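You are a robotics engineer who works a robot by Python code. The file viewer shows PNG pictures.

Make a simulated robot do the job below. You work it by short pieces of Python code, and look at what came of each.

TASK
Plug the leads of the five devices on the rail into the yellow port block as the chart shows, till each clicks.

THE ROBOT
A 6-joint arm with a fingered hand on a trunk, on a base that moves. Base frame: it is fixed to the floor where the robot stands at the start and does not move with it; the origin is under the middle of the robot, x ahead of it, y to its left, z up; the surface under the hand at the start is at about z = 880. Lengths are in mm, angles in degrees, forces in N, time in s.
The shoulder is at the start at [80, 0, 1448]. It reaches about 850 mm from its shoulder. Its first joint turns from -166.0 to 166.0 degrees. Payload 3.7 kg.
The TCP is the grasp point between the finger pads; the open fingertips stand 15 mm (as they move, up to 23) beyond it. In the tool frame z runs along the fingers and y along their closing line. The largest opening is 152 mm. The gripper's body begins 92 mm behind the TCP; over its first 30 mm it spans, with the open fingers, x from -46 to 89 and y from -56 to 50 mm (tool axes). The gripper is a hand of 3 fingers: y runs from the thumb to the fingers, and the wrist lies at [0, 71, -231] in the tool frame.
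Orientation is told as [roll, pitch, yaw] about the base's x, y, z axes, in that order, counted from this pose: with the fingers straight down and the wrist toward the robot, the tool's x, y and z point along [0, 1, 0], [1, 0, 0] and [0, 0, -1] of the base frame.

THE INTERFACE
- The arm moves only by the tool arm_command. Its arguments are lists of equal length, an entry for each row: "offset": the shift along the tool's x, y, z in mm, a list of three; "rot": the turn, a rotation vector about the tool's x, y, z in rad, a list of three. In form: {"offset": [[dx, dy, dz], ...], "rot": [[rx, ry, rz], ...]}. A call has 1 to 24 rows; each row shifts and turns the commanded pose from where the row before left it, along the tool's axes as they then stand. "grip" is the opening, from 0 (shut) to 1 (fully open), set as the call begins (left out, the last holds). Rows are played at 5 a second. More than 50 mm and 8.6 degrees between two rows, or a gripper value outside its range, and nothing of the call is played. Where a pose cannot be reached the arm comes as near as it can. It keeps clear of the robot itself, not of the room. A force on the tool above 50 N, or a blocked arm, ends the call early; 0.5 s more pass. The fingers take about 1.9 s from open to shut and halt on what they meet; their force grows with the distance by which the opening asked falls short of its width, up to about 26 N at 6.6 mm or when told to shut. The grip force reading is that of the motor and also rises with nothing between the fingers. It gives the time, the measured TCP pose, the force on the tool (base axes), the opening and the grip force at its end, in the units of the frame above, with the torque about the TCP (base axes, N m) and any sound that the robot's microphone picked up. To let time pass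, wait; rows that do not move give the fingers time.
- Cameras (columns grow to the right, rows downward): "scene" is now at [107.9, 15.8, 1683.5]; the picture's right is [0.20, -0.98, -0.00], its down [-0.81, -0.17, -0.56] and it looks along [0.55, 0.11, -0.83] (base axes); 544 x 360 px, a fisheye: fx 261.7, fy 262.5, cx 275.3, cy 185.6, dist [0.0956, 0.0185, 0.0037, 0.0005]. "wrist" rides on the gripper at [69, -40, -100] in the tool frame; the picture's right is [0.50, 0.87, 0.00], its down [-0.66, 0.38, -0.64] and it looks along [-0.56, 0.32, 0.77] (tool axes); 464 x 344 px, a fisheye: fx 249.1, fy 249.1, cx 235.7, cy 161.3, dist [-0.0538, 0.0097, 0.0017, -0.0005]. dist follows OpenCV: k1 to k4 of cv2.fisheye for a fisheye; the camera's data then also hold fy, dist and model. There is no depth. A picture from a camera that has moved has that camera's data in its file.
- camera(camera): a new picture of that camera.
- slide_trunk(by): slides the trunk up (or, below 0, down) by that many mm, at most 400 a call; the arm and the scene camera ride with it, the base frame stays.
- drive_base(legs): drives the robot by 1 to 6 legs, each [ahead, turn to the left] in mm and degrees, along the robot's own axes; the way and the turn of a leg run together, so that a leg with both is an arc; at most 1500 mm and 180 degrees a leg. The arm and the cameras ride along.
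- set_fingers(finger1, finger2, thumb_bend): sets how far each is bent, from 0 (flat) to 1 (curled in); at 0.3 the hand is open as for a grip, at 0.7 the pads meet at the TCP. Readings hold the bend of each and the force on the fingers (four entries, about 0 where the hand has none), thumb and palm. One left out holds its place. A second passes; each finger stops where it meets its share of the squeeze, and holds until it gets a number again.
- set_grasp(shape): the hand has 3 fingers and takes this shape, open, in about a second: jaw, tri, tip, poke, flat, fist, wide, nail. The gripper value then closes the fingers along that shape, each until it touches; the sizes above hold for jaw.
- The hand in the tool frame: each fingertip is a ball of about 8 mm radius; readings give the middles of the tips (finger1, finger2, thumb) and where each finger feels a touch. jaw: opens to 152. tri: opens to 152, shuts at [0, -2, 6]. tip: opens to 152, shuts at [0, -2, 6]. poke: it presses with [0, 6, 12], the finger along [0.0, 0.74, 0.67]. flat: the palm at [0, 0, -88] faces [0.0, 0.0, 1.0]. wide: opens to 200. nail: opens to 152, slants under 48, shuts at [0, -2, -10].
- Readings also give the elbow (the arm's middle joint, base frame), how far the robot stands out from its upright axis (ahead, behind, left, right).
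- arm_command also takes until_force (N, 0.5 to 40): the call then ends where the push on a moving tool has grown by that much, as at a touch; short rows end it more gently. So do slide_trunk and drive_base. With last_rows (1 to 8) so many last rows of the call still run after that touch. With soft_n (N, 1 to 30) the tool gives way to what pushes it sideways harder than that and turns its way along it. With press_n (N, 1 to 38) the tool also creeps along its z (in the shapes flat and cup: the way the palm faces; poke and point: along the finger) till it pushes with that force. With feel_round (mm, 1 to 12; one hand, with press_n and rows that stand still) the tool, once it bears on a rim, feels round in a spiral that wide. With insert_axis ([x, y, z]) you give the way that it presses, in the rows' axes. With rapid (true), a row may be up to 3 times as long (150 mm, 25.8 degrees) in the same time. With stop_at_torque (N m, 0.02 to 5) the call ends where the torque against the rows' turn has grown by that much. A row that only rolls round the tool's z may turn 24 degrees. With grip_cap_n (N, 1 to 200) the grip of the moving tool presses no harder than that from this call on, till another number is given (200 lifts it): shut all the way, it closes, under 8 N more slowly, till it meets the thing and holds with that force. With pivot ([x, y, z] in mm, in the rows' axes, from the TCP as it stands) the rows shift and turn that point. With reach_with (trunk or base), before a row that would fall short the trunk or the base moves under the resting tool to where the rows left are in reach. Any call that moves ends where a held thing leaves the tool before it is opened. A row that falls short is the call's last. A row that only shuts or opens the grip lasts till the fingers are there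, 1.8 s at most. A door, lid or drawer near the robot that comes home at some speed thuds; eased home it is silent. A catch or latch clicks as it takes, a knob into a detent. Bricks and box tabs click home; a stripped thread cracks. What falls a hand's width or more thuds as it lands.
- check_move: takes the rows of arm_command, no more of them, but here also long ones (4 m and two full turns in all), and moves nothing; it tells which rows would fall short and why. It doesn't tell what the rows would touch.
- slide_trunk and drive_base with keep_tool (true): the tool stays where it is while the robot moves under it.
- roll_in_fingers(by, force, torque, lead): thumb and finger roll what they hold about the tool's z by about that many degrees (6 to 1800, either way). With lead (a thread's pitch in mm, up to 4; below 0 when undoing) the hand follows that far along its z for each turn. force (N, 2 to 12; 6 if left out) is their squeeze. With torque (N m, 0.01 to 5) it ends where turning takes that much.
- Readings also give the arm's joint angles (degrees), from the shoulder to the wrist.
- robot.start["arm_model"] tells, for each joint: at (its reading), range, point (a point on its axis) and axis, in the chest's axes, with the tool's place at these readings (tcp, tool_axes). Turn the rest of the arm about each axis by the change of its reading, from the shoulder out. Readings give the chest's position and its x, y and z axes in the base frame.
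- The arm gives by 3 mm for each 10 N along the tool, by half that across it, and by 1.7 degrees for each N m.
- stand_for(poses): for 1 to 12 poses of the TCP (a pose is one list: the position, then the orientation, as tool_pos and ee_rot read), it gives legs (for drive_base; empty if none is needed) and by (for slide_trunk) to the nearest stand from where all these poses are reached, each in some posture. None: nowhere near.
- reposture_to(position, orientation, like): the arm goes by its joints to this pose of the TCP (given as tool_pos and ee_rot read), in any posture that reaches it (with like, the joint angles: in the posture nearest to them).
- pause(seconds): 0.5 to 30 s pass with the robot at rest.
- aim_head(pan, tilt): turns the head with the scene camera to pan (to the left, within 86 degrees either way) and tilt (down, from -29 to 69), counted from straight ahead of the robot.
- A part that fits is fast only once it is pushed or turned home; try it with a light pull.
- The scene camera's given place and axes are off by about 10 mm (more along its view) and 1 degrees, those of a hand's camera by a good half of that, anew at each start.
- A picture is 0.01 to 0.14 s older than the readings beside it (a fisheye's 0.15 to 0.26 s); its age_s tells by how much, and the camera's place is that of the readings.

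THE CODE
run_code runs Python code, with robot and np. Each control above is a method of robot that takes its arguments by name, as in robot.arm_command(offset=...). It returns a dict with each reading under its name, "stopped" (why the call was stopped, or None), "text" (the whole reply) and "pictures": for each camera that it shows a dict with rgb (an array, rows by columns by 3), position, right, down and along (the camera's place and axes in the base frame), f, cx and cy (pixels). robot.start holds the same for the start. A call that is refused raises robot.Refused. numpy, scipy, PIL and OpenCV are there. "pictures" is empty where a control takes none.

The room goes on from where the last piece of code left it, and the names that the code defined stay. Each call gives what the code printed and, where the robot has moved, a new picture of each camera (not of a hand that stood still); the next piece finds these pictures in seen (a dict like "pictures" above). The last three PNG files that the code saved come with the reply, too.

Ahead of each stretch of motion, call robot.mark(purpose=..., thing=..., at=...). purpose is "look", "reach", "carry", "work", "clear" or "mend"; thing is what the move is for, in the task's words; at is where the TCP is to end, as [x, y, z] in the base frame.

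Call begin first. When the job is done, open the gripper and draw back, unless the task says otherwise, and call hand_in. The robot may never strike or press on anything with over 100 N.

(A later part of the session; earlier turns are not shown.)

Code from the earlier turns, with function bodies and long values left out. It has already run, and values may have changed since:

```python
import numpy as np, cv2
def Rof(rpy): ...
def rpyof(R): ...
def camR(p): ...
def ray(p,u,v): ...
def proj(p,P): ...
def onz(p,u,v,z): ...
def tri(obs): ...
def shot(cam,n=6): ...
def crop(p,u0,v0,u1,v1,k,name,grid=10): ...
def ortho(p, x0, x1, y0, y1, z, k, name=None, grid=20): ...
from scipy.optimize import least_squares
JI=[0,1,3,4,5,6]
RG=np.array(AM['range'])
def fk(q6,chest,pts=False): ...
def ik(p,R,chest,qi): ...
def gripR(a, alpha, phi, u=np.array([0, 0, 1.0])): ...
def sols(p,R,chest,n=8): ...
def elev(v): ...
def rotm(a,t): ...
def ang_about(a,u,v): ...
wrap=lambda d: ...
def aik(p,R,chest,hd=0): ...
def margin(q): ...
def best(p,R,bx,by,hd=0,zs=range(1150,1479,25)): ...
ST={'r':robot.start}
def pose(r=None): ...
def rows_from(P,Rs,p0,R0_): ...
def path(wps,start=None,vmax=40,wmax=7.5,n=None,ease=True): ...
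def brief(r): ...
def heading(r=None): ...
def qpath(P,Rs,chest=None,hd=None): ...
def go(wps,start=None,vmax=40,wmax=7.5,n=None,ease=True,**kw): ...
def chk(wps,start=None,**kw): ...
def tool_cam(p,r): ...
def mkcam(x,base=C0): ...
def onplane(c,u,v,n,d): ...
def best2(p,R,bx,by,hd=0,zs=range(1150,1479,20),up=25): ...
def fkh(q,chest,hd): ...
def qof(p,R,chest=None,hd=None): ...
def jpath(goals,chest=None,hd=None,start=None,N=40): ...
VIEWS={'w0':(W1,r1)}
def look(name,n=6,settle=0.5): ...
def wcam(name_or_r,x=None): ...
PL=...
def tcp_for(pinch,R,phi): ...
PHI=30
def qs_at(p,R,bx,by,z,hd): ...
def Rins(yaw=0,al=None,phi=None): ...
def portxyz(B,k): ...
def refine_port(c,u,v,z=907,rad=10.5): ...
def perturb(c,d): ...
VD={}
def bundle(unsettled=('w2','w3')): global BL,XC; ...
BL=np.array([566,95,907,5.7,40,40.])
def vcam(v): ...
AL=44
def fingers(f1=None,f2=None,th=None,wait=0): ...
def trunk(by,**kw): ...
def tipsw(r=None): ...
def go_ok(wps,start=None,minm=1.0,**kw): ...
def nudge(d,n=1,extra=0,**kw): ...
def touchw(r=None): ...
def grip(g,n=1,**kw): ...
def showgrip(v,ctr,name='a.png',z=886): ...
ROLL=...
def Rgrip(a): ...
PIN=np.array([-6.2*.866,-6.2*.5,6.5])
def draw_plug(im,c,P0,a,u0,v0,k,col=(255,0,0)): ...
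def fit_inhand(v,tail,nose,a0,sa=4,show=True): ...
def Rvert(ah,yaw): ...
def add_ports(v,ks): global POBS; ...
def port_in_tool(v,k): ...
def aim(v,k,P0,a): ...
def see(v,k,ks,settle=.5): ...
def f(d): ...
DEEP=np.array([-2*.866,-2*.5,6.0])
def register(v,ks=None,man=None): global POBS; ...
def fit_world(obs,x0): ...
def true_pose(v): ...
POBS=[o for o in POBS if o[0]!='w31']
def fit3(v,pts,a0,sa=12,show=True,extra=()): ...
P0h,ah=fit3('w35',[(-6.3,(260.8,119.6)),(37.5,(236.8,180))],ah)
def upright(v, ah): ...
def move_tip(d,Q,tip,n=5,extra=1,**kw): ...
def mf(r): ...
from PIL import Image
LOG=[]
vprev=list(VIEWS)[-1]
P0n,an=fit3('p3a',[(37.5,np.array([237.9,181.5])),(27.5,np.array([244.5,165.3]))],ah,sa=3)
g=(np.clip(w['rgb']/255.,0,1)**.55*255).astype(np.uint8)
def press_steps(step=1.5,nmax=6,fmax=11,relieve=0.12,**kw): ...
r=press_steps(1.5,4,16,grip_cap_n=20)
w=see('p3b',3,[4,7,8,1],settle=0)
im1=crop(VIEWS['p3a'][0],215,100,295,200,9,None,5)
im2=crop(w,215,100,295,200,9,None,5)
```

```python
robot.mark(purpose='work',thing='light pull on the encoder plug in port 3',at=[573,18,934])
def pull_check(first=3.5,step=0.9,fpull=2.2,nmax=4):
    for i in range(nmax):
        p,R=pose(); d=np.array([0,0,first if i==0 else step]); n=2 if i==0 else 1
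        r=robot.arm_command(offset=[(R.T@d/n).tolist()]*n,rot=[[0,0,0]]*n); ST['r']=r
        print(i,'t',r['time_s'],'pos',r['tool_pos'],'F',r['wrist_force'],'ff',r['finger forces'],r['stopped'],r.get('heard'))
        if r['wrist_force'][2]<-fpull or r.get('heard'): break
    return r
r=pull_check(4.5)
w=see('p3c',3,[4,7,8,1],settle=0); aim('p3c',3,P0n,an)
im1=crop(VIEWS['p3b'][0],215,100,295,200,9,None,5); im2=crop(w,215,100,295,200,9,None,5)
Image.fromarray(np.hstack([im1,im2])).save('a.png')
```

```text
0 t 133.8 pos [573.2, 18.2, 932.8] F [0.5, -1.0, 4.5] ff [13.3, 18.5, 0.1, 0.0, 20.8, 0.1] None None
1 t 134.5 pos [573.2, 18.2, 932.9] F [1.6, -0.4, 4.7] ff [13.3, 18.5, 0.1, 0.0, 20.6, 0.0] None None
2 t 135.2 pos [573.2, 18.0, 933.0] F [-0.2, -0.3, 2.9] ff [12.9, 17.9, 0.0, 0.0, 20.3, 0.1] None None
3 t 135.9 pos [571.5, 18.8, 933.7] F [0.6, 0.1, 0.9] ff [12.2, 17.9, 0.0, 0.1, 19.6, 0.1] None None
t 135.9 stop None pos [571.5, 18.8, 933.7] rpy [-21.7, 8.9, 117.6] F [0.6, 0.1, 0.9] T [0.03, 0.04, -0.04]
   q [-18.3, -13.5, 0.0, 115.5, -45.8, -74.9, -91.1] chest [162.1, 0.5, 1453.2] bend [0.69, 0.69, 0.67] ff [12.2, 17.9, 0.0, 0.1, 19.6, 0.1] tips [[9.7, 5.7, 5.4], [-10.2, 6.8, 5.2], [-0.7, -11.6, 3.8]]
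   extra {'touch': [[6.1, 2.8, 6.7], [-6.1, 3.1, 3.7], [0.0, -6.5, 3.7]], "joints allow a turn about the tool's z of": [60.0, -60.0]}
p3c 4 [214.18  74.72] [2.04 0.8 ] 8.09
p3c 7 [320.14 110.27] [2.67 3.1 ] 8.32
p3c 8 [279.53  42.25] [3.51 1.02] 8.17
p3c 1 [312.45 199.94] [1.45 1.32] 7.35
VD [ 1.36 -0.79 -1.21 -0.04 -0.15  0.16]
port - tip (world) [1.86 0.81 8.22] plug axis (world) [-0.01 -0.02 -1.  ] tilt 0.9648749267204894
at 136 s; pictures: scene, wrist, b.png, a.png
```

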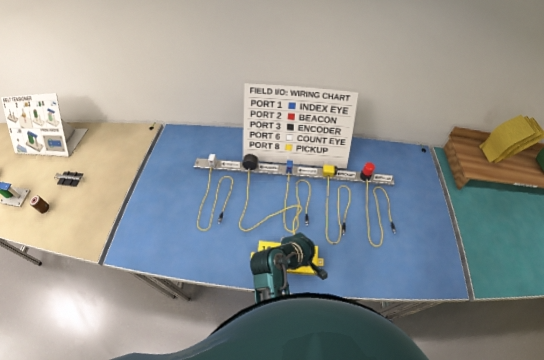

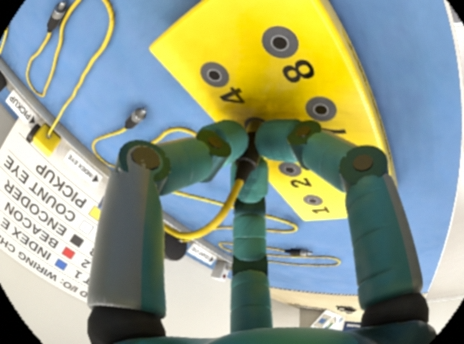

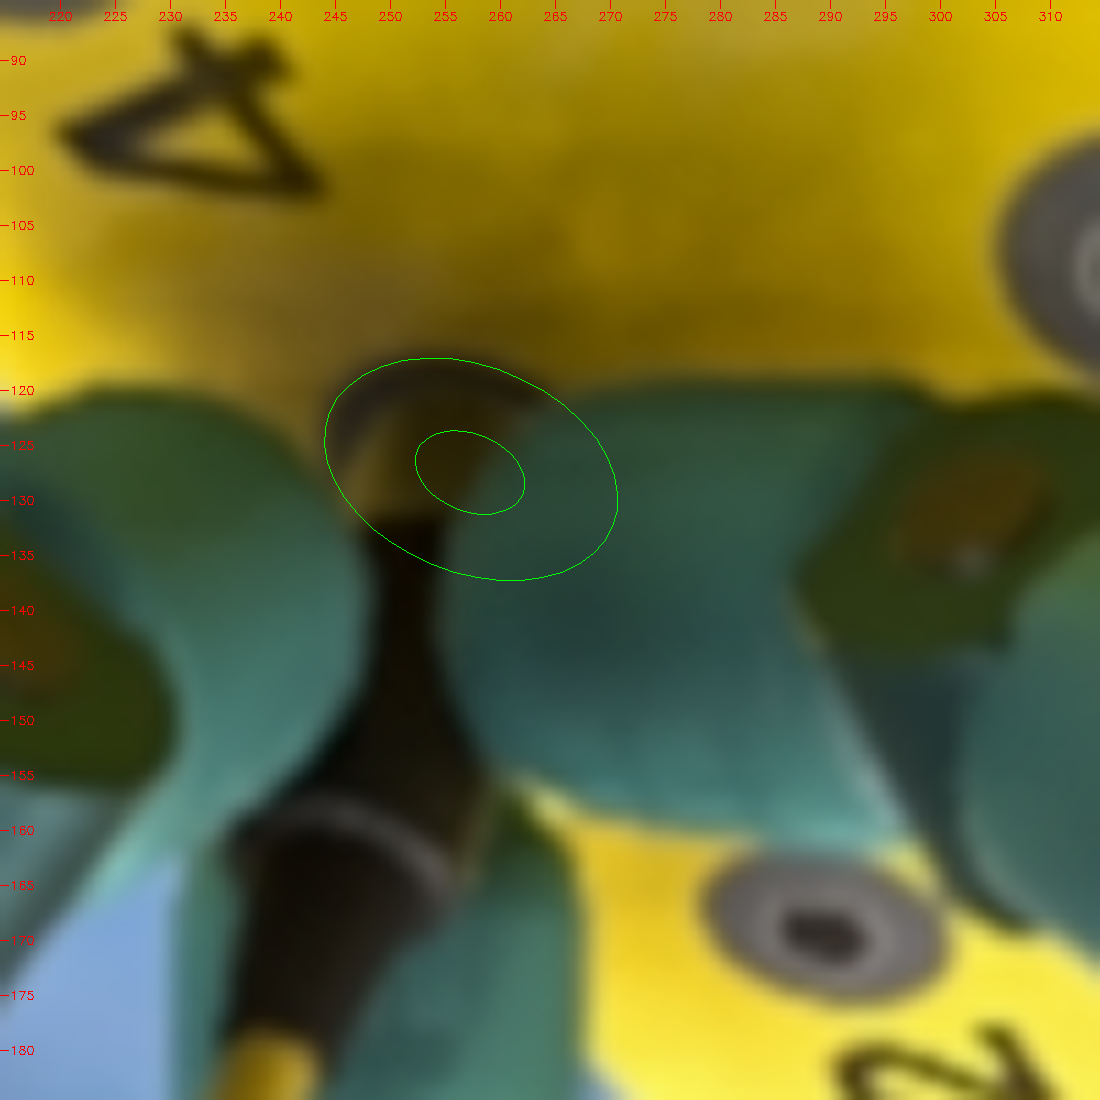

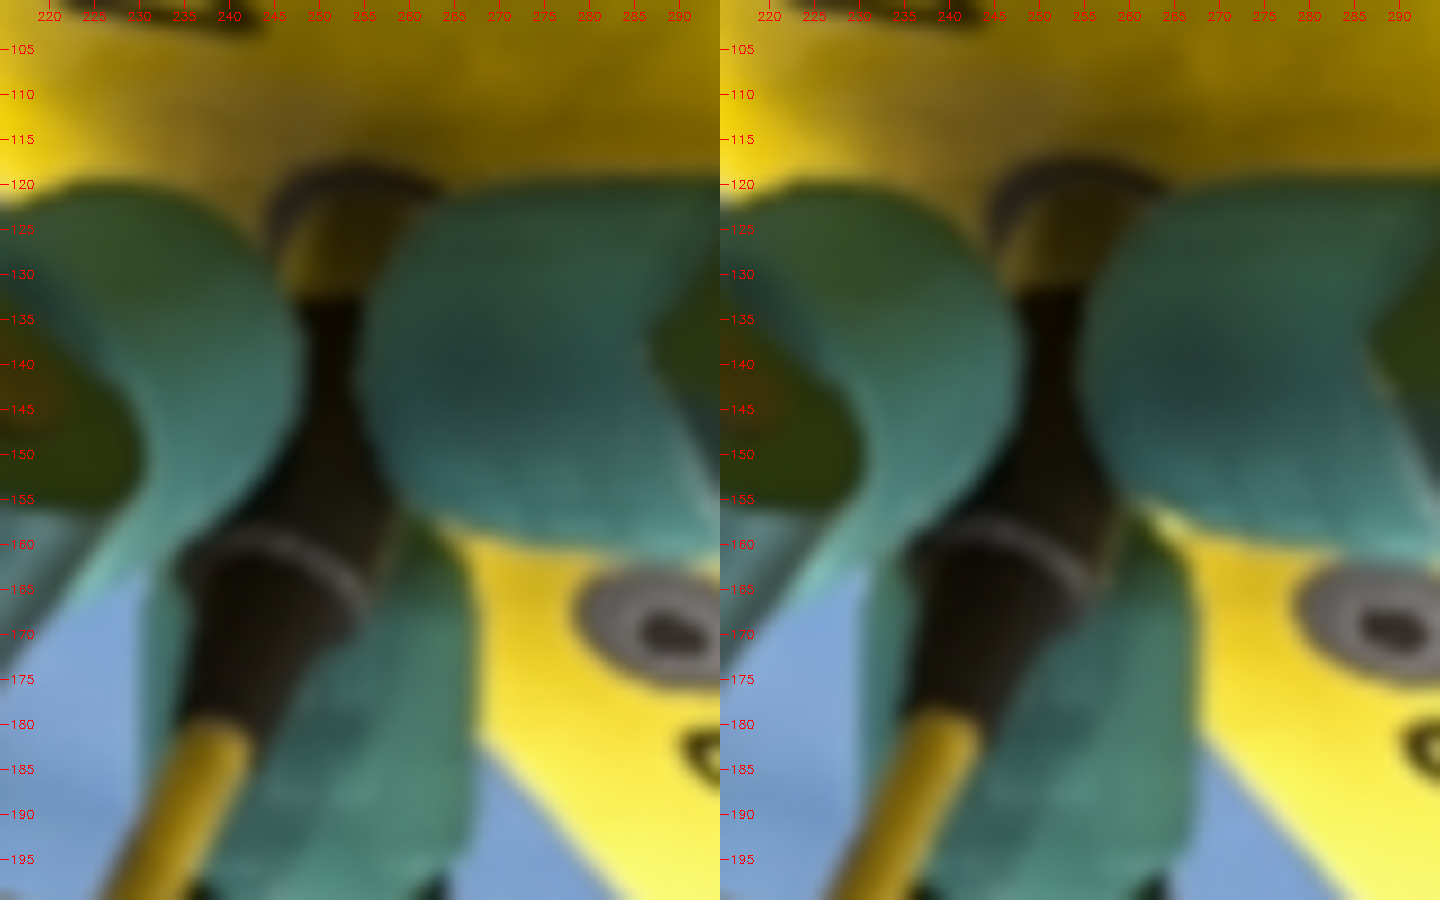

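```python
r=pull_check(2.6,1.2,2.2,3)
w=see('p3d',3,[4,7,8,1],settle=0); d,_=aim('p3d',3,P0n,an)
im1=crop(VIEWS['p3b'][0],215,100,295,200,9,None,5); im2=crop(w,215,100,295,200,9,None,5)
Image.fromarray(np.hstack([im1,im2])).save('a.png')
print(PIN,DEEP,PL,AL,PHI,ROLL)
```

```text
0 t 136.8 pos [573.0, 17.7, 934.8] F [0.1, -0.2, -6.8] ff [11.5, 16.8, 0.1, 0.0, 18.9, 0.0] None None
t 136.8 stop None pos [573.0, 17.7, 934.8] rpy [-21.5, 8.8, 117.6] F [0.1, -0.2, -6.8] T [-0.03, 0.05, 0.01]
   q [-18.3, -13.5, 0.0, 115.8, -45.6, -75.2, -91.4] chest [164.0, 0.4, 1453.6] bend [0.69, 0.69, 0.67] ff [11.5, 16.8, 0.1, 0.0, 18.9, 0.0] tips [[9.7, 5.7, 5.4], [-10.2, 6.8, 5.2], [-0.7, -11.6, 3.8]]
   extra {'touch': [[5.8, 3.0, 7.0], [-5.4, 2.7, 3.8], [0.3, -7.5, 3.7]], "joints allow a turn about the tool's z of": [60.0, -60.0]}
p3d 4 [214.31  74.13] [-1.76  0.46] 8.11
p3d 7 [320.1  108.94] [-0.8   2.11] 8.24
p3d 8 [279.39  41.6 ] [-1.03  0.33] 8.19
p3d 1 [312.46 199.32] [-0.89  1.24] 7.33
VD [-0.02  0.37 -1.61 -0.03 -0.06  0.16]
port - tip (world) [2.01 0.73 7.62] plug axis (world) [-0.02 -0.02 -1.  ] tilt 1.186256241534154
[-5.37 -3.1   6.5 ] [-1.73 -1.    6.  ] {'black': ([644, 120], [-1, -0.09, 0]), 'blue': ([715, -3], [-1, -0.2, 0]), 'yellow': ([705, -135], [-1, 0, 0]), 'red': ([738, -318], [-1, -0.27, 0]), 'white': ([662, 284], [-1, 0.06, 0])} 44 30 3
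at 137 s; pictures: scene, wrist, b.png, a.png
```

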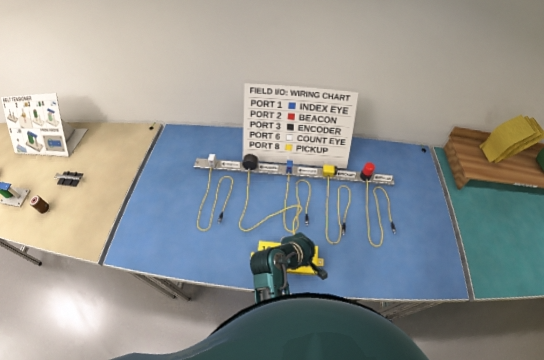

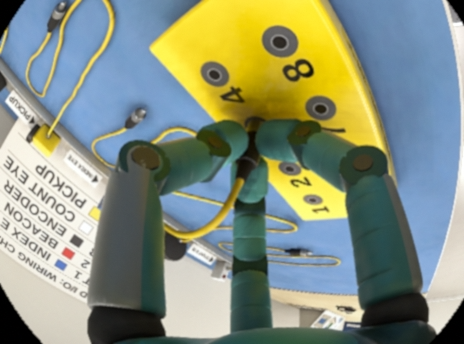

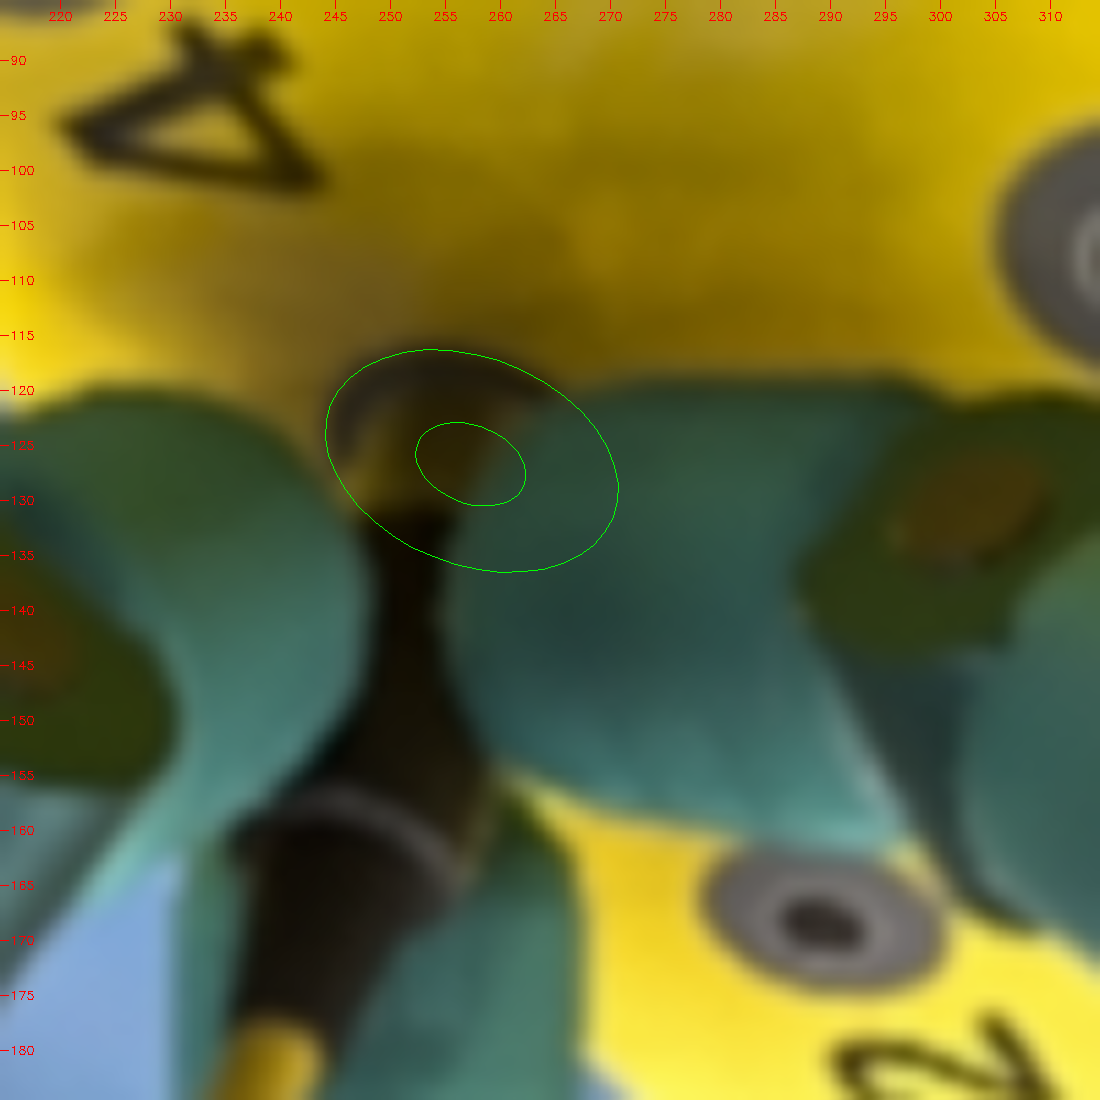

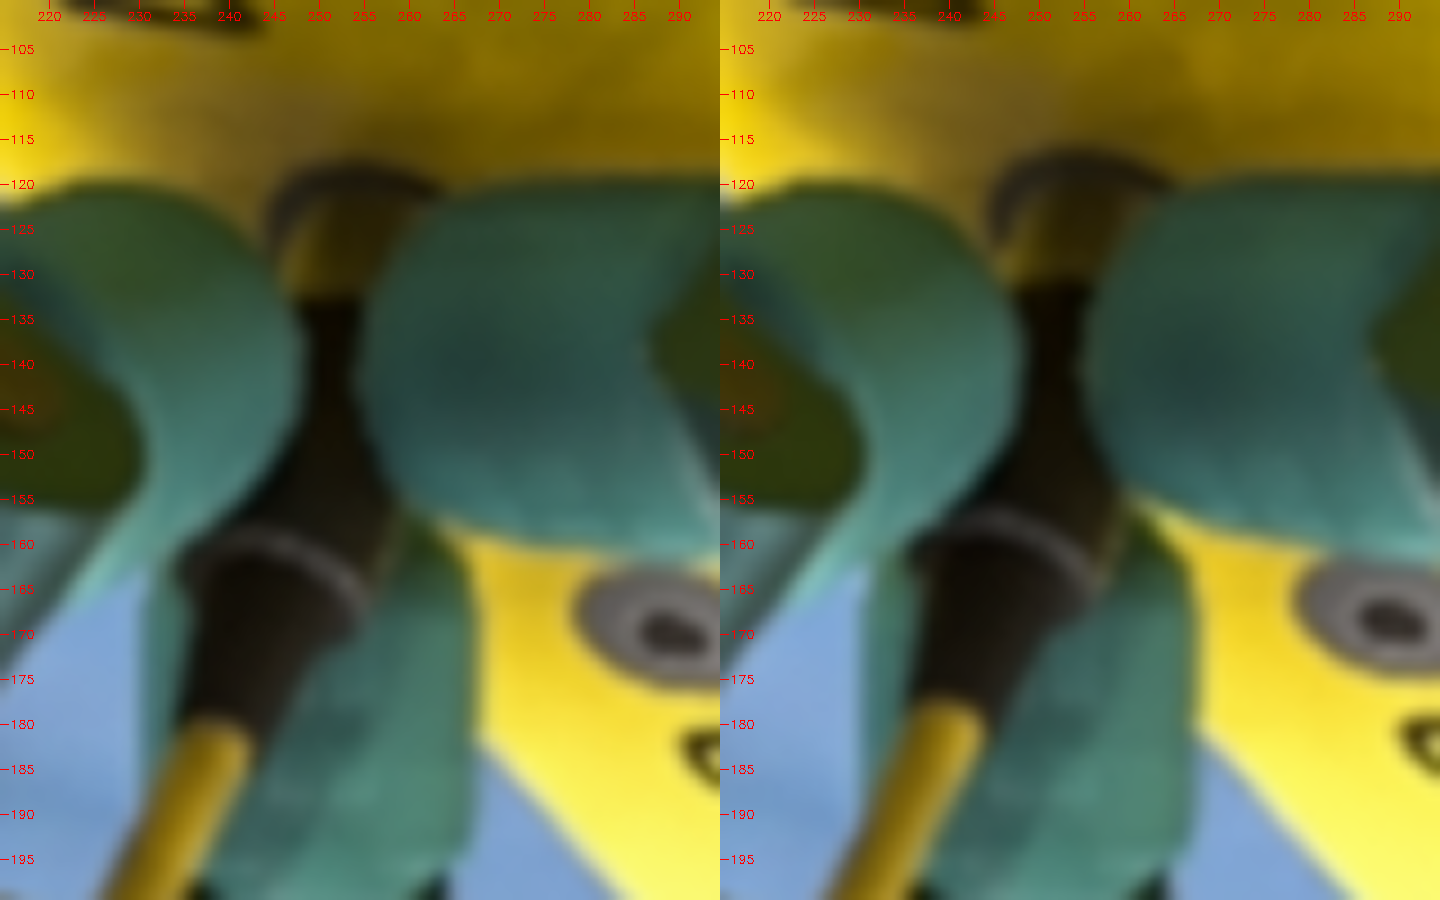

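```python
p,R=pose()
wps=[(p+[0,0,30],R),(p+[6,0,80],R)]
chk(wps)
P,Rs,_,_=path(wps); qpath(P,Rs)
pb=np.array([715,-2,889.5]); ab=np.array([-1,-.2,0]); ab/=np.linalg.norm(ab); Rb=Rgrip(ab); tb=pb-Rb@PIN
print(tb,rpyof(Rb))
for bx in (230,245,260,275,290):
    print(bx,best2(tb,Rb,bx,0,0),[qs_at(tb+[0,0,dz],Rb,bx,0,z,0) for dz,z in((0,1420),(0,1440),(0,1455))])
print(RG[JI])
```

```text
5 every row is in reach
fingertips at the last pose, as now bent (base frame): [[569.0, 19.0, 1007.0], [585.0, 28.0, 1014.0], [585.0, 8.0, 1014.0]]
[573.  18. 944.] [-18. -13. 118. -45. -77. -93.] 29
[573.  18. 962.] [-18. -13. 121. -45. -80. -96.] 26
[574.  18. 987.] [ -18.  -11.  126.  -44.  -84. -100.] 21
[ 577.   18. 1006.] [ -18.  -10.  129.  -43.  -87. -104.] 18
[ 579.   18. 1015.] [ -18.   -9.  130.  -43.  -88. -105.] 17
[714.96  -1.53 898.47] [ 41.11 -17.55 123.47]
230 (np.float64(10.96238405448446), 1370) [None, None, None]
245 (np.float64(11.228855626307066), 1390) [None, None, None]
260 (np.float64(11.971911060357371), 1410) [(array([ -11.,   45.,   26.,  -37.,  -92., -128.]), 23), None, None]
275 (np.float64(13.104957383100484), 1430) [(array([ -11.,   38.,   40.,  -37.,  -98., -132.]), 17), (array([ -11.,   42.,   27.,  -37.,  -91., -127.]), 24), None]
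290 (np.float64(14.585076552864734), 1450) [(array([ -12.,   34.,   49.,  -37., -102., -134.]), 13), (array([ -12.,   36.,   40.,  -37.,  -96., -130.]), 19), (array([ -12.,   38.,   31.,  -37.,  -91., -126.]), 24)]
[[-164.  164.]
 [ -66.  124.]
 [   2.  147.]
 [-164.  164.]
 [-115.   55.]
 [-172.  172.]]
at 137 s; pictures: scene, wrist
```

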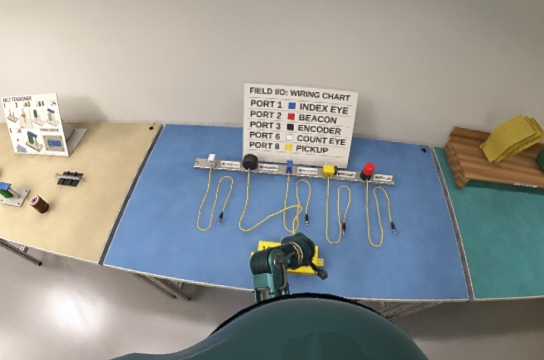

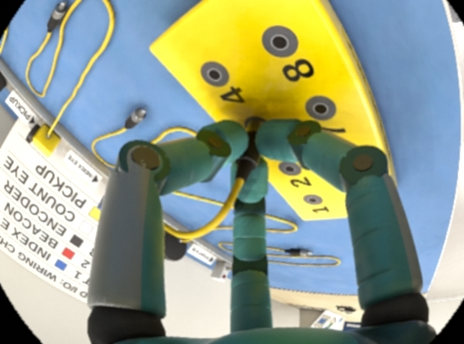

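```python
p,R=pose()
robot.mark(purpose='clear',thing='encoder plug in port 3',at=[577,18,1015])
dz=[0,0,3,8,14,20,22,13]
r=robot.arm_command(offset=[(R.T@np.array([0.04*d,0,d])).tolist() for d in dz],rot=[[0,0,0]]*len(dz),grip=23/152); ST['r']=r; brief(r)
w=look('c3',settle=.5); s=shot('scene')
crop(w,100,20,400,320,3,'a.png',20); crop(s,180,150,420,300,5,'b.png',20);
```

```text
t 140.6 stop None pos [575.7, 16.9, 1015.9] rpy [-22.0, 9.0, 117.5] F [0.3, -0.2, 0.8] T [-0.02, 0.02, 0.01]
   q [-17.9, -9.7, 0.0, 130.8, -43.6, -88.0, -104.7] chest [163.9, 0.5, 1453.4] bend [0.64, 0.64, 0.64] ff [0.0, 0.0, 0.0, 0.0, 0.0, 0.1] tips [[15.8, 10.7, 5.6], [-17.0, 10.0, 5.9], [0.1, -19.8, 5.8]]
   extra {"joints allow a turn about the tool's z of": [30.0, -50.0]}
at 141 s; pictures: scene, wrist, a.png, b.png
```

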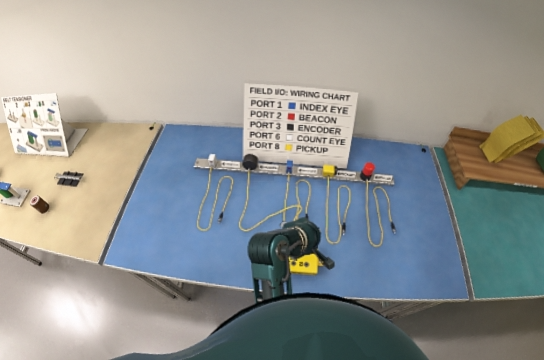

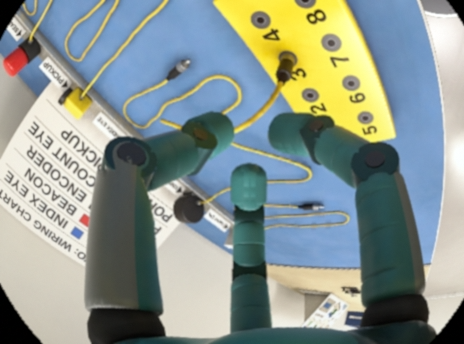

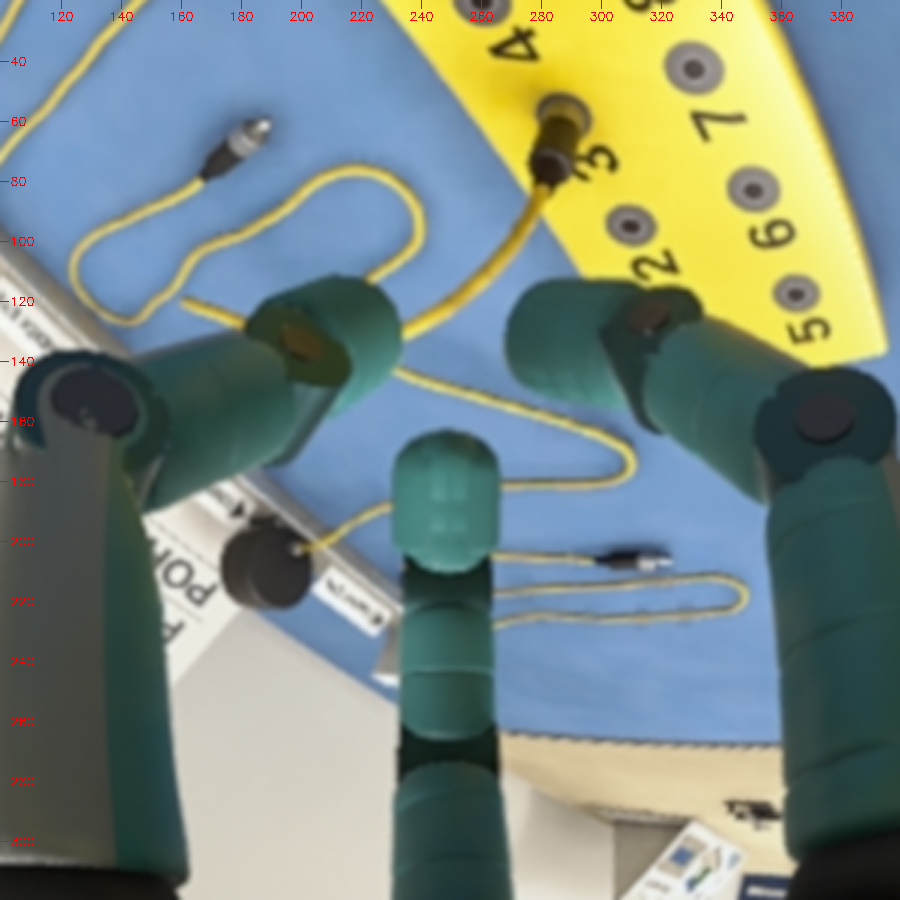

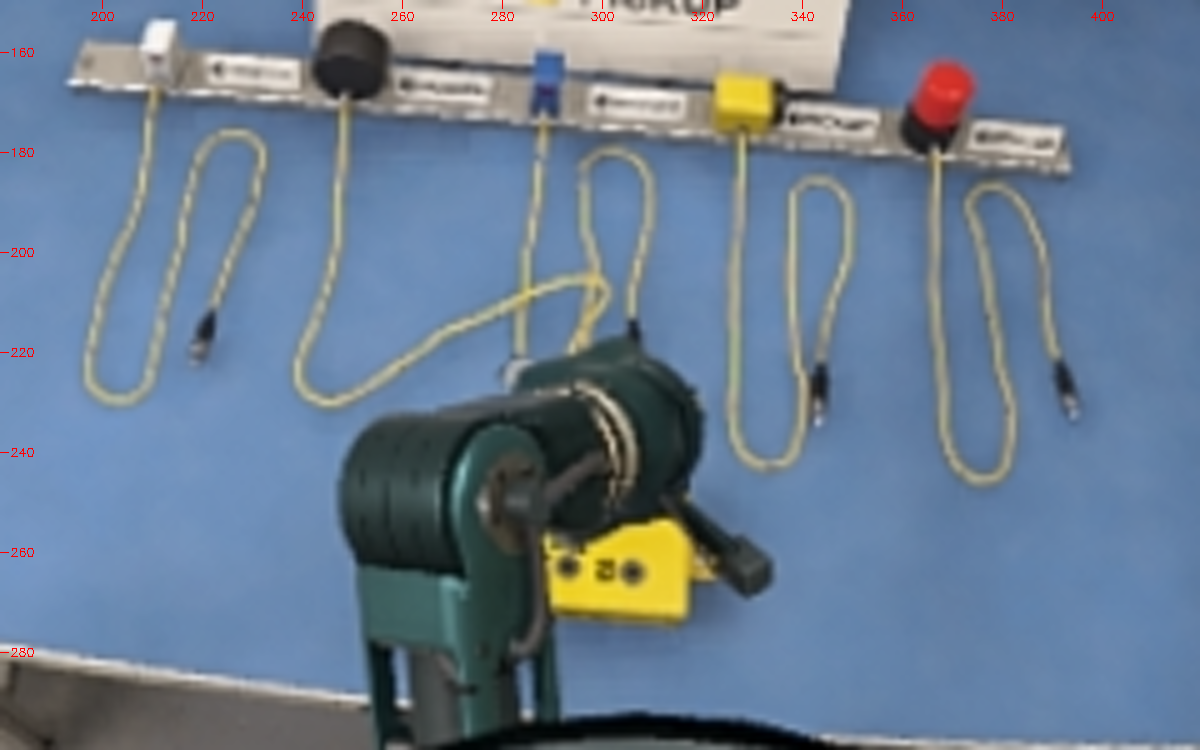

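```python
def reg(v,ks):
    add_ports(v,ks); vs=[o for o in POBS if o[0]==v]; c0=wcam(v)
    def f(d):
        c=perturb(c0,d); return np.r_[np.concatenate([(proj(c,portxyz(BL,kk))-uv)/.25 for _,kk,uv in vs]),d[:3]/.8,d[3:]/.12]
    VD[v]=least_squares(f,np.zeros(6)).x; print('VD',VD[v])
reg('c3',[2,4,5,6,7])
cw=vcam('c3'); sc3=s
ortho(cw,600,840,-70,110,884,4,'a.png',20);
print({k:v for k,v in s.items() if k!='rgb'})
```

```text
c3 2 [309.85  94.84] [-0.21 -1.1 ] 7.58
c3 4 [260.12  19.61] [-0.18 -1.59] 7.74
c3 5 [365.21 117.37] [-0.06 -0.88] 7.34
c3 6 [350.95  82.71] [ 0.07 -1.04] 7.57
c3 7 [331.17  42.33] [ 0.3  -1.19] 7.71
VD [ 0.45  0.83 -0.06  0.04 -0.04  0.12]
{'position': array([ 270.8,   16.4, 1689.6]), 'right': array([ 0.2 , -0.98,  0.  ]), 'down': array([-0.81, -0.17, -0.56]), 'along': array([ 0.55,  0.11, -0.83]), 'f': 261.7, 'cx': 275.3, 'cy': 185.6, 'fy': 262.5, 'dist': array([0.1 , 0.02, 0.  , 0.  ]), 'model': 'fisheye', 'age_s': 0.176}
at 141 s; pictures: a.png
```

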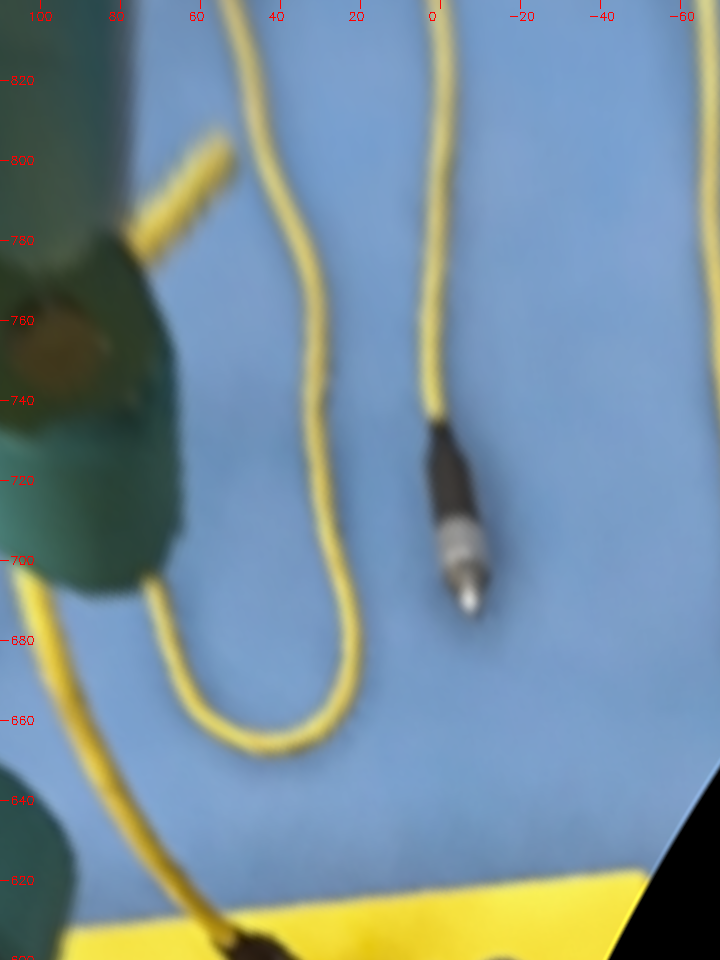

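```python
def scam(s,obs):
    def f(d):
        c=perturb(s,d); return np.r_[np.concatenate([(proj(c,np.array(P,float))-uv)/.4 for P,uv in obs]),d[:3]/10,d[3:]/1.]
    x=least_squares(f,np.zeros(6)); print('scene corr',x.x,np.round(x.fun[:-6]*.4,1)); return x.x
SD=scam(sc3,[(portxyz(BL,8),(305.9,263.9)),(portxyz(BL,7),(292.9,262.9)),((730.4,1.1,885.7),(306.2,213.0))])
cs=perturb(sc3,SD)
print('turn',tri([(cs,301.3,208.5),(cw,160.5,120.3)]))
# trace: epipolar matches of the far part of the lead
from scipy.spatial import cKDTree
Wc=np.array([(281,83),(272,98),(260,113),(247,124),(235,130)],float)
for u,v in Wc:
    print((u,v),[np.round(onz(cw,u,v,z)).tolist() for z in (950,965,980)])
for u,v in [(301,208),(298,205.3),(290,206.8),(285,208.7),(275,212.5),(265,218),(255,226),(298,213),(295,219)]:
    print((u,v),[np.round(onz(cs,u,v,z)).tolist() for z in (883,910,940)])
for u,v in [(160,120),(180,127),(235,145),(260,153),(290,162)]:
    print('w',(u,v),[np.round(onz(cw,u,v,z)).tolist() for z in (883,910,940)])
```

```text
scene corr [ 8.24 -0.25 -1.09  0.04 -0.68  0.3 ] [ 0.   0.   0.1 -0.1 -0.1  0.1]
turn (array([709.39,  19.25, 948.66]), [array([ 0.3, -0.2]), array([1.1, 0.3])])
(np.float64(281.0), np.float64(83.0)) [[574.0, 18.0, 950.0], [567.0, 10.0, 965.0], [559.0, 2.0, 980.0]]
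(np.float64(272.0), np.float64(98.0)) [[586.0, 28.0, 950.0], [578.0, 19.0, 965.0], [569.0, 10.0, 980.0]]
(np.float64(260.0), np.float64(113.0)) [[602.0, 39.0, 950.0], [592.0, 29.0, 965.0], [582.0, 18.0, 980.0]]
(np.float64(247.0), np.float64(124.0)) [[619.0, 47.0, 950.0], [607.0, 36.0, 965.0], [595.0, 25.0, 980.0]]
(np.float64(235.0), np.float64(130.0)) [[634.0, 51.0, 950.0], [621.0, 39.0, 965.0], [607.0, 28.0, 980.0]]
(301, 208) [[748.0, 22.0, 883.0], [733.0, 22.0, 910.0], [715.0, 22.0, 940.0]]
(298, 205.3) [[757.0, 34.0, 883.0], [741.0, 34.0, 910.0], [723.0, 33.0, 940.0]]
(290, 206.8) [[745.0, 61.0, 883.0], [730.0, 60.0, 910.0], [712.0, 58.0, 940.0]]
(285, 208.7) [[734.0, 77.0, 883.0], [719.0, 75.0, 910.0], [702.0, 73.0, 940.0]]
(275, 212.5) [[712.0, 108.0, 883.0], [697.0, 105.0, 910.0], [681.0, 102.0, 940.0]]
(265, 218) [[683.0, 138.0, 883.0], [670.0, 134.0, 910.0], [655.0, 129.0, 940.0]]
(255, 226) [[646.0, 164.0, 883.0], [634.0, 159.0, 910.0], [620.0, 153.0, 940.0]]
(298, 213) [[726.0, 29.0, 883.0], [711.0, 29.0, 910.0], [695.0, 28.0, 940.0]]
(295, 219) [[701.0, 35.0, 883.0], [687.0, 35.0, 910.0], [671.0, 34.0, 940.0]]
w (160, 120) [[805.0, 53.0, 883.0], [767.0, 39.0, 910.0], [723.0, 23.0, 940.0]]
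w (180, 127) [[779.0, 76.0, 883.0], [744.0, 58.0, 910.0], [704.0, 39.0, 940.0]]
w (235, 145) [[712.0, 129.0, 883.0], [685.0, 104.0, 910.0], [655.0, 77.0, 940.0]]
w (260, 153) [[683.0, 151.0, 883.0], [660.0, 123.0, 910.0], [634.0, 93.0, 940.0]]
w (290, 162) [[647.0, 175.0, 883.0], [629.0, 145.0, 910.0], [608.0, 111.0, 940.0]]
at 141 s; pictures: none, as the robot has not moved
```

```python
for v,(w,r) in VIEWS.items():
    print(v,r['time_s'],r['shape'],r['tool_pos'],r['ee_rot'],'F',r['wrist_force'],'op',r['opening'],'ff',[r['finger forces'][i] for i in (0,1,4)],r['fingertips'],r.get('touch'))
```

```text
.2]] None
w4 16.4 fingers [640.3, 120.8, 958.3] [37.9, -19.4, 118.5] F [0.5, -0.2, 0.0] op 35.0 ff [0.0, 0.0, 0.0] [[10.6, 5.4, 6.6], [-10.8, 6.1, 7.1], [0.4, -42.1, 6.2]] None
w5 18.9 fingers [640.6, 120.2, 914.7] [37.9, -19.4, 118.5] F [-0.8, -0.6, -0.6] op 13.4 ff [0.0, 0.1, 0.1] [[8.8, 5.2, 6.9], [-18.5, 10.4, 6.9], [0.6, -21.6, 5.9]] None
w6 23.8 fingers [643.2, 124.0, 901.6] [39.7, -20.6, 120.7] F [-0.8, 1.3, 1.4] op 13.4 ff [0.0, 0.1, 2.0] [[8.8, 5.2, 6.9], [-18.5, 10.4, 6.9], [-0.1, -21.0, 5.8]] [None, None, [-5.7, -23.2, 16.1]]
w7 30.7 fingers [643.8, 124.2, 899.3] [39.5, -20.5, 120.8] F [1.0, 0.2, 5.0] op 6.5 ff [0.1, 2.1, 3.1] [[8.8, 5.2, 6.9], [-14.3, 8.2, 6.6], [-0.1, -13.6, 6.0]] [None, [-16.5, 3.6, 14.7], [-5.1, -15.7, 15.3]]
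w8 32.4 fingers [643.2, 123.3, 898.6] [39.6, -20.6, 120.8] F [0.1, -0.6, 2.3] op 0.7 ff [0.0, 11.9, 11.7] [[8.8, 5.2, 6.9], [-13.5, 8.3, 4.9], [-1.0, -7.1, 6.0]] [None, [-11.3, 2.9, 8.4], [-4.2, -4.4, 6.6]]
w9 34.1 fingers [642.0, 124.6, 939.0] [39.6, -20.6, 120.8] F [1.1, 0.2, -0.1] op 0.2 ff [0.1, 0.0, 0.0] [[9.8, 6.1, 6.8], [-8.1, 5.4, 2.8], [1.0, -4.0, 2.7]] None
n1 39.6 nail [642.5, 123.8, 964.2] [39.6, -20.6, 120.8] F [0.4, 0.1, -0.1] op 22.2 ff [0.0, 0.0, 0.1] [[16.7, 11.0, -9.6], [-16.2, 8.5, -10.2], [-0.1, -18.6, -9.5]] None
w10 41.4 fingers [642.5, 123.8, 964.2] [39.6, -20.6, 120.8] F [0.1, -0.9, 0.5] op 13.1 ff [0.0, 0.1, 0.0] [[11.4, 6.3, 5.4], [-18.0, 11.2, 5.8], [0.4, -19.1, 4.0]] None
w11 44.1 fingers [636.5, 122.5, 903.8] [39.6, -20.6, 120.8] F [0.5, -0.2, -1.1] op 15.9 ff [0.0, 0.0, 0.0] [[11.7, 7.4, 6.3], [-18.0, 11.2, 5.8], [0.4, -20.4, 5.7]] None
w12 50.8 fingers [637.0, 122.3, 898.5] [39.7, -20.5, 120.8] F [-0.2, 0.5, 6.9] op 9.8 ff [0.0, 6.0, 9.5] [[11.7, 7.4, 6.3], [-9.4, 4.4, 7.9], [-0.4, -14.6, 5.2]] [None, [-7.2, -0.5, 7.8], [-4.7, -13.0, 10.4]]
w13 53.2 fingers [636.3, 120.7, 904.7] [39.6, -20.6, 120.8] F [-0.5, 0.5, 0.1] op 12.1 ff [0.0, 0.1, 0.1] [[11.7, 7.4, 6.3], [-9.6, 4.8, 6.3], [0.0, -16.4, 6.5]] None
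w14 56.1 fingers [635.7, 118.3, 903.7] [41.2, -17.7, 135.7] F [-0.7, -0.4, 0.2] op 12.8 ff [0.1, 0.0, 0.0] [[11.7, 7.4, 6.3], [-15.0, 9.5, 6.2], [0.3, -18.1, 5.7]] None
w15 60.6 fingers [638.4, 117.7, 902.3] [41.1, -17.6, 135.7] F [2.1, -1.6, 9.9] op 1.3 ff [0.1, 23.8, 16.6] [[11.7, 7.4, 6.3], [-14.1, 7.9, 8.4], [0.4, -4.5, 5.2]] [None, [-13.0, 4.6, 11.3], [-4.7, -3.7, 12.9]]
w16 64.6 jaw [636.2, 118.2, 952.3] [41.1, -17.5, 135.7] F [-0.3, 0.8, 0.0] op 142.2 ff [0.0, 0.1, 0.0] [[71.1, 40.5, 7.0], [-70.7, 41.1, 7.5], [0.6, -83.2, 6.0]] None
w17 68.7 jaw [636.2, 118.2, 905.9] [41.3, -17.6, 124.8] F [0.6, 0.7, 0.5] op 16.0 ff [0.0, 0.1, 0.0] [[13.6, 8.2, 7.0], [-14.7, 8.4, 6.1], [-0.4, -16.6, 5.0]] None
w18 71.3 jaw [633.9, 116.8, 899.4] [41.2, -17.7, 124.8] F [0.1, -0.2, 5.0] op 5.8 ff [4.4, 6.9, 7.1] [[5.3, 2.5, 4.0], [-11.3, 6.2, 5.3], [-0.2, -11.8, 6.2]] [[1.3, 2.5, 13.2], [-10.4, 0.5, 7.8], [-3.8, -7.6, 8.2]]
w19 75.4 fingers [633.5, 116.8, 915.5] [41.2, -17.5, 124.8] F [0.2, 0.5, -0.6] op 3.0 ff [0.1, 3.9, 3.7] [[9.7, 4.6, 6.1], [-13.1, 9.1, 6.8], [0.6, -11.3, 5.2]] [None, [-10.8, 2.0, 7.5], [-4.5, -6.7, 7.9]]
w20 78.6 fingers [633.5, 116.8, 915.5] [41.3, -17.6, 124.8] F [-0.6, 0.6, 0.3] op 16.3 ff [0.1, 0.0, 0.0] [[19.7, 11.6, 6.3], [-9.9, 5.5, 5.2], [0.0, -10.5, 5.5]] None
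w21 80.3 jaw [634.4, 120.0, 909.0] [41.2, -17.4, 124.8] F [-0.1, -0.4, 0.0] op 18.6 ff [0.1, 0.0, 0.0] [[14.5, 8.4, 6.1], [-15.1, 9.4, 5.5], [-0.3, -18.3, 6.2]] None
w22a 83.0 jaw [634.6, 119.4, 900.3] [41.3, -17.5, 121.8] F [-0.9, -1.1, 8.1] op 19.2 ff [0.1, 3.9, 5.3] [[14.5, 8.4, 6.1], [-15.1, 9.4, 5.5], [-0.3, -18.3, 6.2]] [None, [-22.1, 6.5, 11.7], [-4.7, -18.9, 15.8]]
w22 84.3 jaw [634.6, 119.5, 897.5] [41.3, -17.3, 121.9] F [0.6, -0.1, 4.4] op 12.2 ff [3.3, 7.0, 8.4] [[3.9, 2.8, 1.1], [-11.2, 5.7, 4.4], [-0.2, -13.0, 4.8]] [[0.8, 1.3, 10.0], [-8.9, 0.9, 6.7], [-4.3, -9.6, 7.0]]
w23 86.5 jaw [633.9, 118.8, 915.1] [41.2, -17.5, 121.8] F [0.2, -0.1, -0.3] op 10.9 ff [0.0, 2.8, 2.8] [[6.8, 4.1, 4.2], [-11.9, 7.0, 5.5], [0.2, -12.9, 6.0]] [None, [-9.6, 0.5, 7.1], [-4.1, -8.7, 8.1]]
w24 90.8 jaw [680.3, 18.3, 973.5] [-43.1, 21.0, 117.0] F [0.1, 0.5, -0.1] op 10.9 ff [0.0, 2.7, 2.7] [[6.8, 4.1, 4.2], [-11.9, 7.0, 5.5], [0.2, -12.9, 6.0]] [None, [-9.7, 1.1, 7.2], [-3.1, -7.3, 8.9]]
w25 93.2 jaw [565.5, 18.3, 973.5] [-43.1, 21.0, 117.1] F [0.6, -0.5, -0.5] op 11.0 ff [0.1, 3.0, 3.0] [[6.8, 4.1, 4.2], [-11.9, 7.0, 5.5], [0.2, -12.9, 6.0]] [None, [-9.7, 0.7, 6.7], [-4.0, -7.8, 7.3]]
w26 95.2 jaw [566.8, 16.7, 945.8] [-43.1, 21.0, 117.1] F [-0.4, 0.7, -0.3] op 11.0 ff [0.0, 3.0, 3.0] [[6.8, 4.1, 4.2], [-11.9, 7.0, 5.5], [0.2, -12.9, 6.0]] [None, [-9.9, 1.2, 7.0], [-3.6, -8.2, 7.1]]
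w27 97.0 jaw [567.3, 16.5, 940.3] [-43.1, 21.0, 117.0] F [0.3, -0.6, -0.5] op 8.7 ff [0.1, 0.1, 0.0] [[6.8, 4.1, 4.2], [-8.2, 3.7, 4.3], [-0.5, -9.0, 5.0]] None
w28 98.0 jaw [567.4, 16.5, 940.3] [-43.1, 21.0, 117.0] F [-0.9, -0.6, -1.2] op 4.6 ff [0.0, 0.0, 0.1] [[8.6, 5.2, 5.7], [-8.7, 5.2, 5.9], [-0.3, -9.8, 4.9]] None
w29 99.3 jaw [567.3, 16.1, 995.8] [-43.1, 21.0, 117.1] F [-0.2, 0.2, -1.0] op 4.5 ff [0.0, 0.0, 0.1] [[9.2, 4.9, 5.9], [-8.7, 5.2, 5.9], [-0.3, -9.8, 4.9]] None
w30 105.6 jaw [620.7, 14.7, 962.3] [47.5, -37.8, 106.5] F [0.8, 0.5, -0.1] op 24.3 ff [0.1, 0.0, 0.0] [[18.0, 9.6, 6.1], [-18.5, 9.5, 5.7], [0.2, -20.3, 6.0]] None
w31 108.2 jaw [617.0, 4.0, 937.0] [48.2, -37.9, 106.7] F [0.3, 0.4, 0.3] op 24.3 ff [0.0, 0.0, 0.1] [[18.0, 9.6, 6.1], [-18.5, 9.5, 5.7], [0.2, -20.3, 6.0]] None
w32 109.9 jaw [614.6, 11.1, 920.4] [48.2, -37.9, 106.7] F [0.6, -0.1, 0.4] op 24.3 ff [0.0, 0.1, 0.1] [[18.0, 9.6, 6.1], [-18.5, 9.5, 5.7], [0.2, -20.3, 6.0]] None
w33 112.3 jaw [614.8, 11.4, 920.7] [48.4, -38.0, 106.5] F [-0.5, 0.4, 2.7] op 11.8 ff [11.2, 12.2, 13.5] [[10.3, 6.1, 4.9], [-10.2, 6.8, 5.2], [0.0, -12.0, 4.6]] [[7.8, 4.7, 11.4], [-6.5, 3.4, 3.9], [-0.1, -7.9, 5.3]]
w34 114.5 jaw [617.7, 12.7, 942.5] [48.1, -37.9, 106.7] F [-0.1, -0.7, -0.4] op 11.4 ff [8.4, 11.3, 11.5] [[10.3, 6.9, 4.7], [-10.2, 6.8, 5.2], [0.0, -12.0, 4.6]] [[6.0, 2.8, 8.3], [-5.8, 3.0, 4.8], [-0.1, -7.3, 3.6]]
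w35 120.6 jaw [576.9, 18.1, 972.9] [-23.8, 9.5, 117.3] F [0.2, 1.3, -0.1] op 11.7 ff [9.4, 13.7, 14.7] [[10.3, 6.9, 4.7], [-10.2, 6.8, 5.2], [0.0, -12.0, 4.6]] [[6.0, 3.4, 7.0], [-5.8, 2.7, 4.3], [0.0, -7.5, 3.4]]
w36 123.0 jaw [574.5, 17.6, 945.2] [-21.7, 8.9, 117.5] F [0.8, 0.3, 0.2] op 12.4 ff [9.3, 13.6, 14.7] [[10.3, 6.9, 4.7], [-10.2, 6.8, 5.2], [0.0, -12.0, 4.6]] [[6.3, 3.2, 7.2], [-5.3, 2.9, 3.9], [0.2, -6.9, 3.7]]
w37 125.8 jaw [571.9, 19.1, 940.5] [-21.8, 9.0, 117.6] F [0.1, -0.9, 3.6] op 12.6 ff [9.1, 13.3, 14.9] [[10.3, 6.9, 4.7], [-10.2, 6.8, 5.2], [0.0, -12.0, 4.6]] [[5.8, 3.2, 7.0], [-6.6, 3.0, 4.1], [0.2, -7.3, 3.6]]
w38 127.3 jaw [573.2, 17.7, 941.2] [-21.7, 8.9, 117.5] F [-1.0, 0.4, 3.3] op 12.8 ff [9.8, 13.5, 14.4] [[10.3, 6.9, 4.7], [-10.2, 6.8, 5.2], [0.0, -12.0, 4.6]] [[6.3, 1.9, 6.9], [-5.9, 4.0, 3.6], [-0.4, -6.8, 3.5]]
p3a 130.1 jaw [573.6, 17.6, 936.9] [-22.0, 9.1, 117.5] F [-2.6, -1.2, 9.0] op 13.2 ff [11.8, 13.9, 15.5] [[10.6, 5.6, 3.9], [-10.2, 6.8, 5.2], [0.0, -12.0, 4.6]] [[7.5, 3.1, 8.2], [-6.4, 3.4, 4.3], [0.2, -6.5, 5.3]]
p3b 132.9 jaw [573.1, 18.2, 932.4] [-22.1, 9.1, 117.5] F [-1.3, -0.1, 13.2] op 13.0 ff [15.4, 19.2, 21.4] [[10.1, 6.6, 4.1], [-10.2, 6.8, 5.2], [-0.7, -11.6, 3.8]] [[6.0, 2.9, 6.0], [-6.4, 3.0, 3.7], [-0.3, -6.6, 4.2]]
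p3c 135.9 jaw [571.5, 18.8, 933.7] [-21.7, 8.9, 117.6] F [0.6, 0.1, 0.9] op 13.0 ff [12.2, 17.9, 19.6] [[9.7, 5.7, 5.4], [-10.2, 6.8, 5.2], [-0.7, -11.6, 3.8]] [[6.1, 2.8, 6.7], [-6.1, 3.1, 3.7], [0.0, -6.5, 3.7]]
p3d 136.8 jaw [573.0, 17.7, 934.8] [-21.5, 8.8, 117.6] F [0.1, -0.2, -6.8] op 12.7 ff [11.5, 16.8, 18.9] [[9.7, 5.7, 5.4], [-10.2, 6.8, 5.2], [-0.7, -11.6, 3.8]] [[5.8, 3.0, 7.0], [-5.4, 2.7, 3.8], [0.3, -7.5, 3.7]]
c3 141.1 jaw [575.8, 17.0, 1015.5] [-22.0, 9.0, 117.5] F [0.2, -0.5, 0.3] op 23.1 ff [0.0, 0.0, 0.0] [[15.8, 10.7, 5.6], [-17.0, 10.0, 5.9], [0.1, -19.8, 5.8]] None
at 141 s; pictures: none, as the robot has not moved
```

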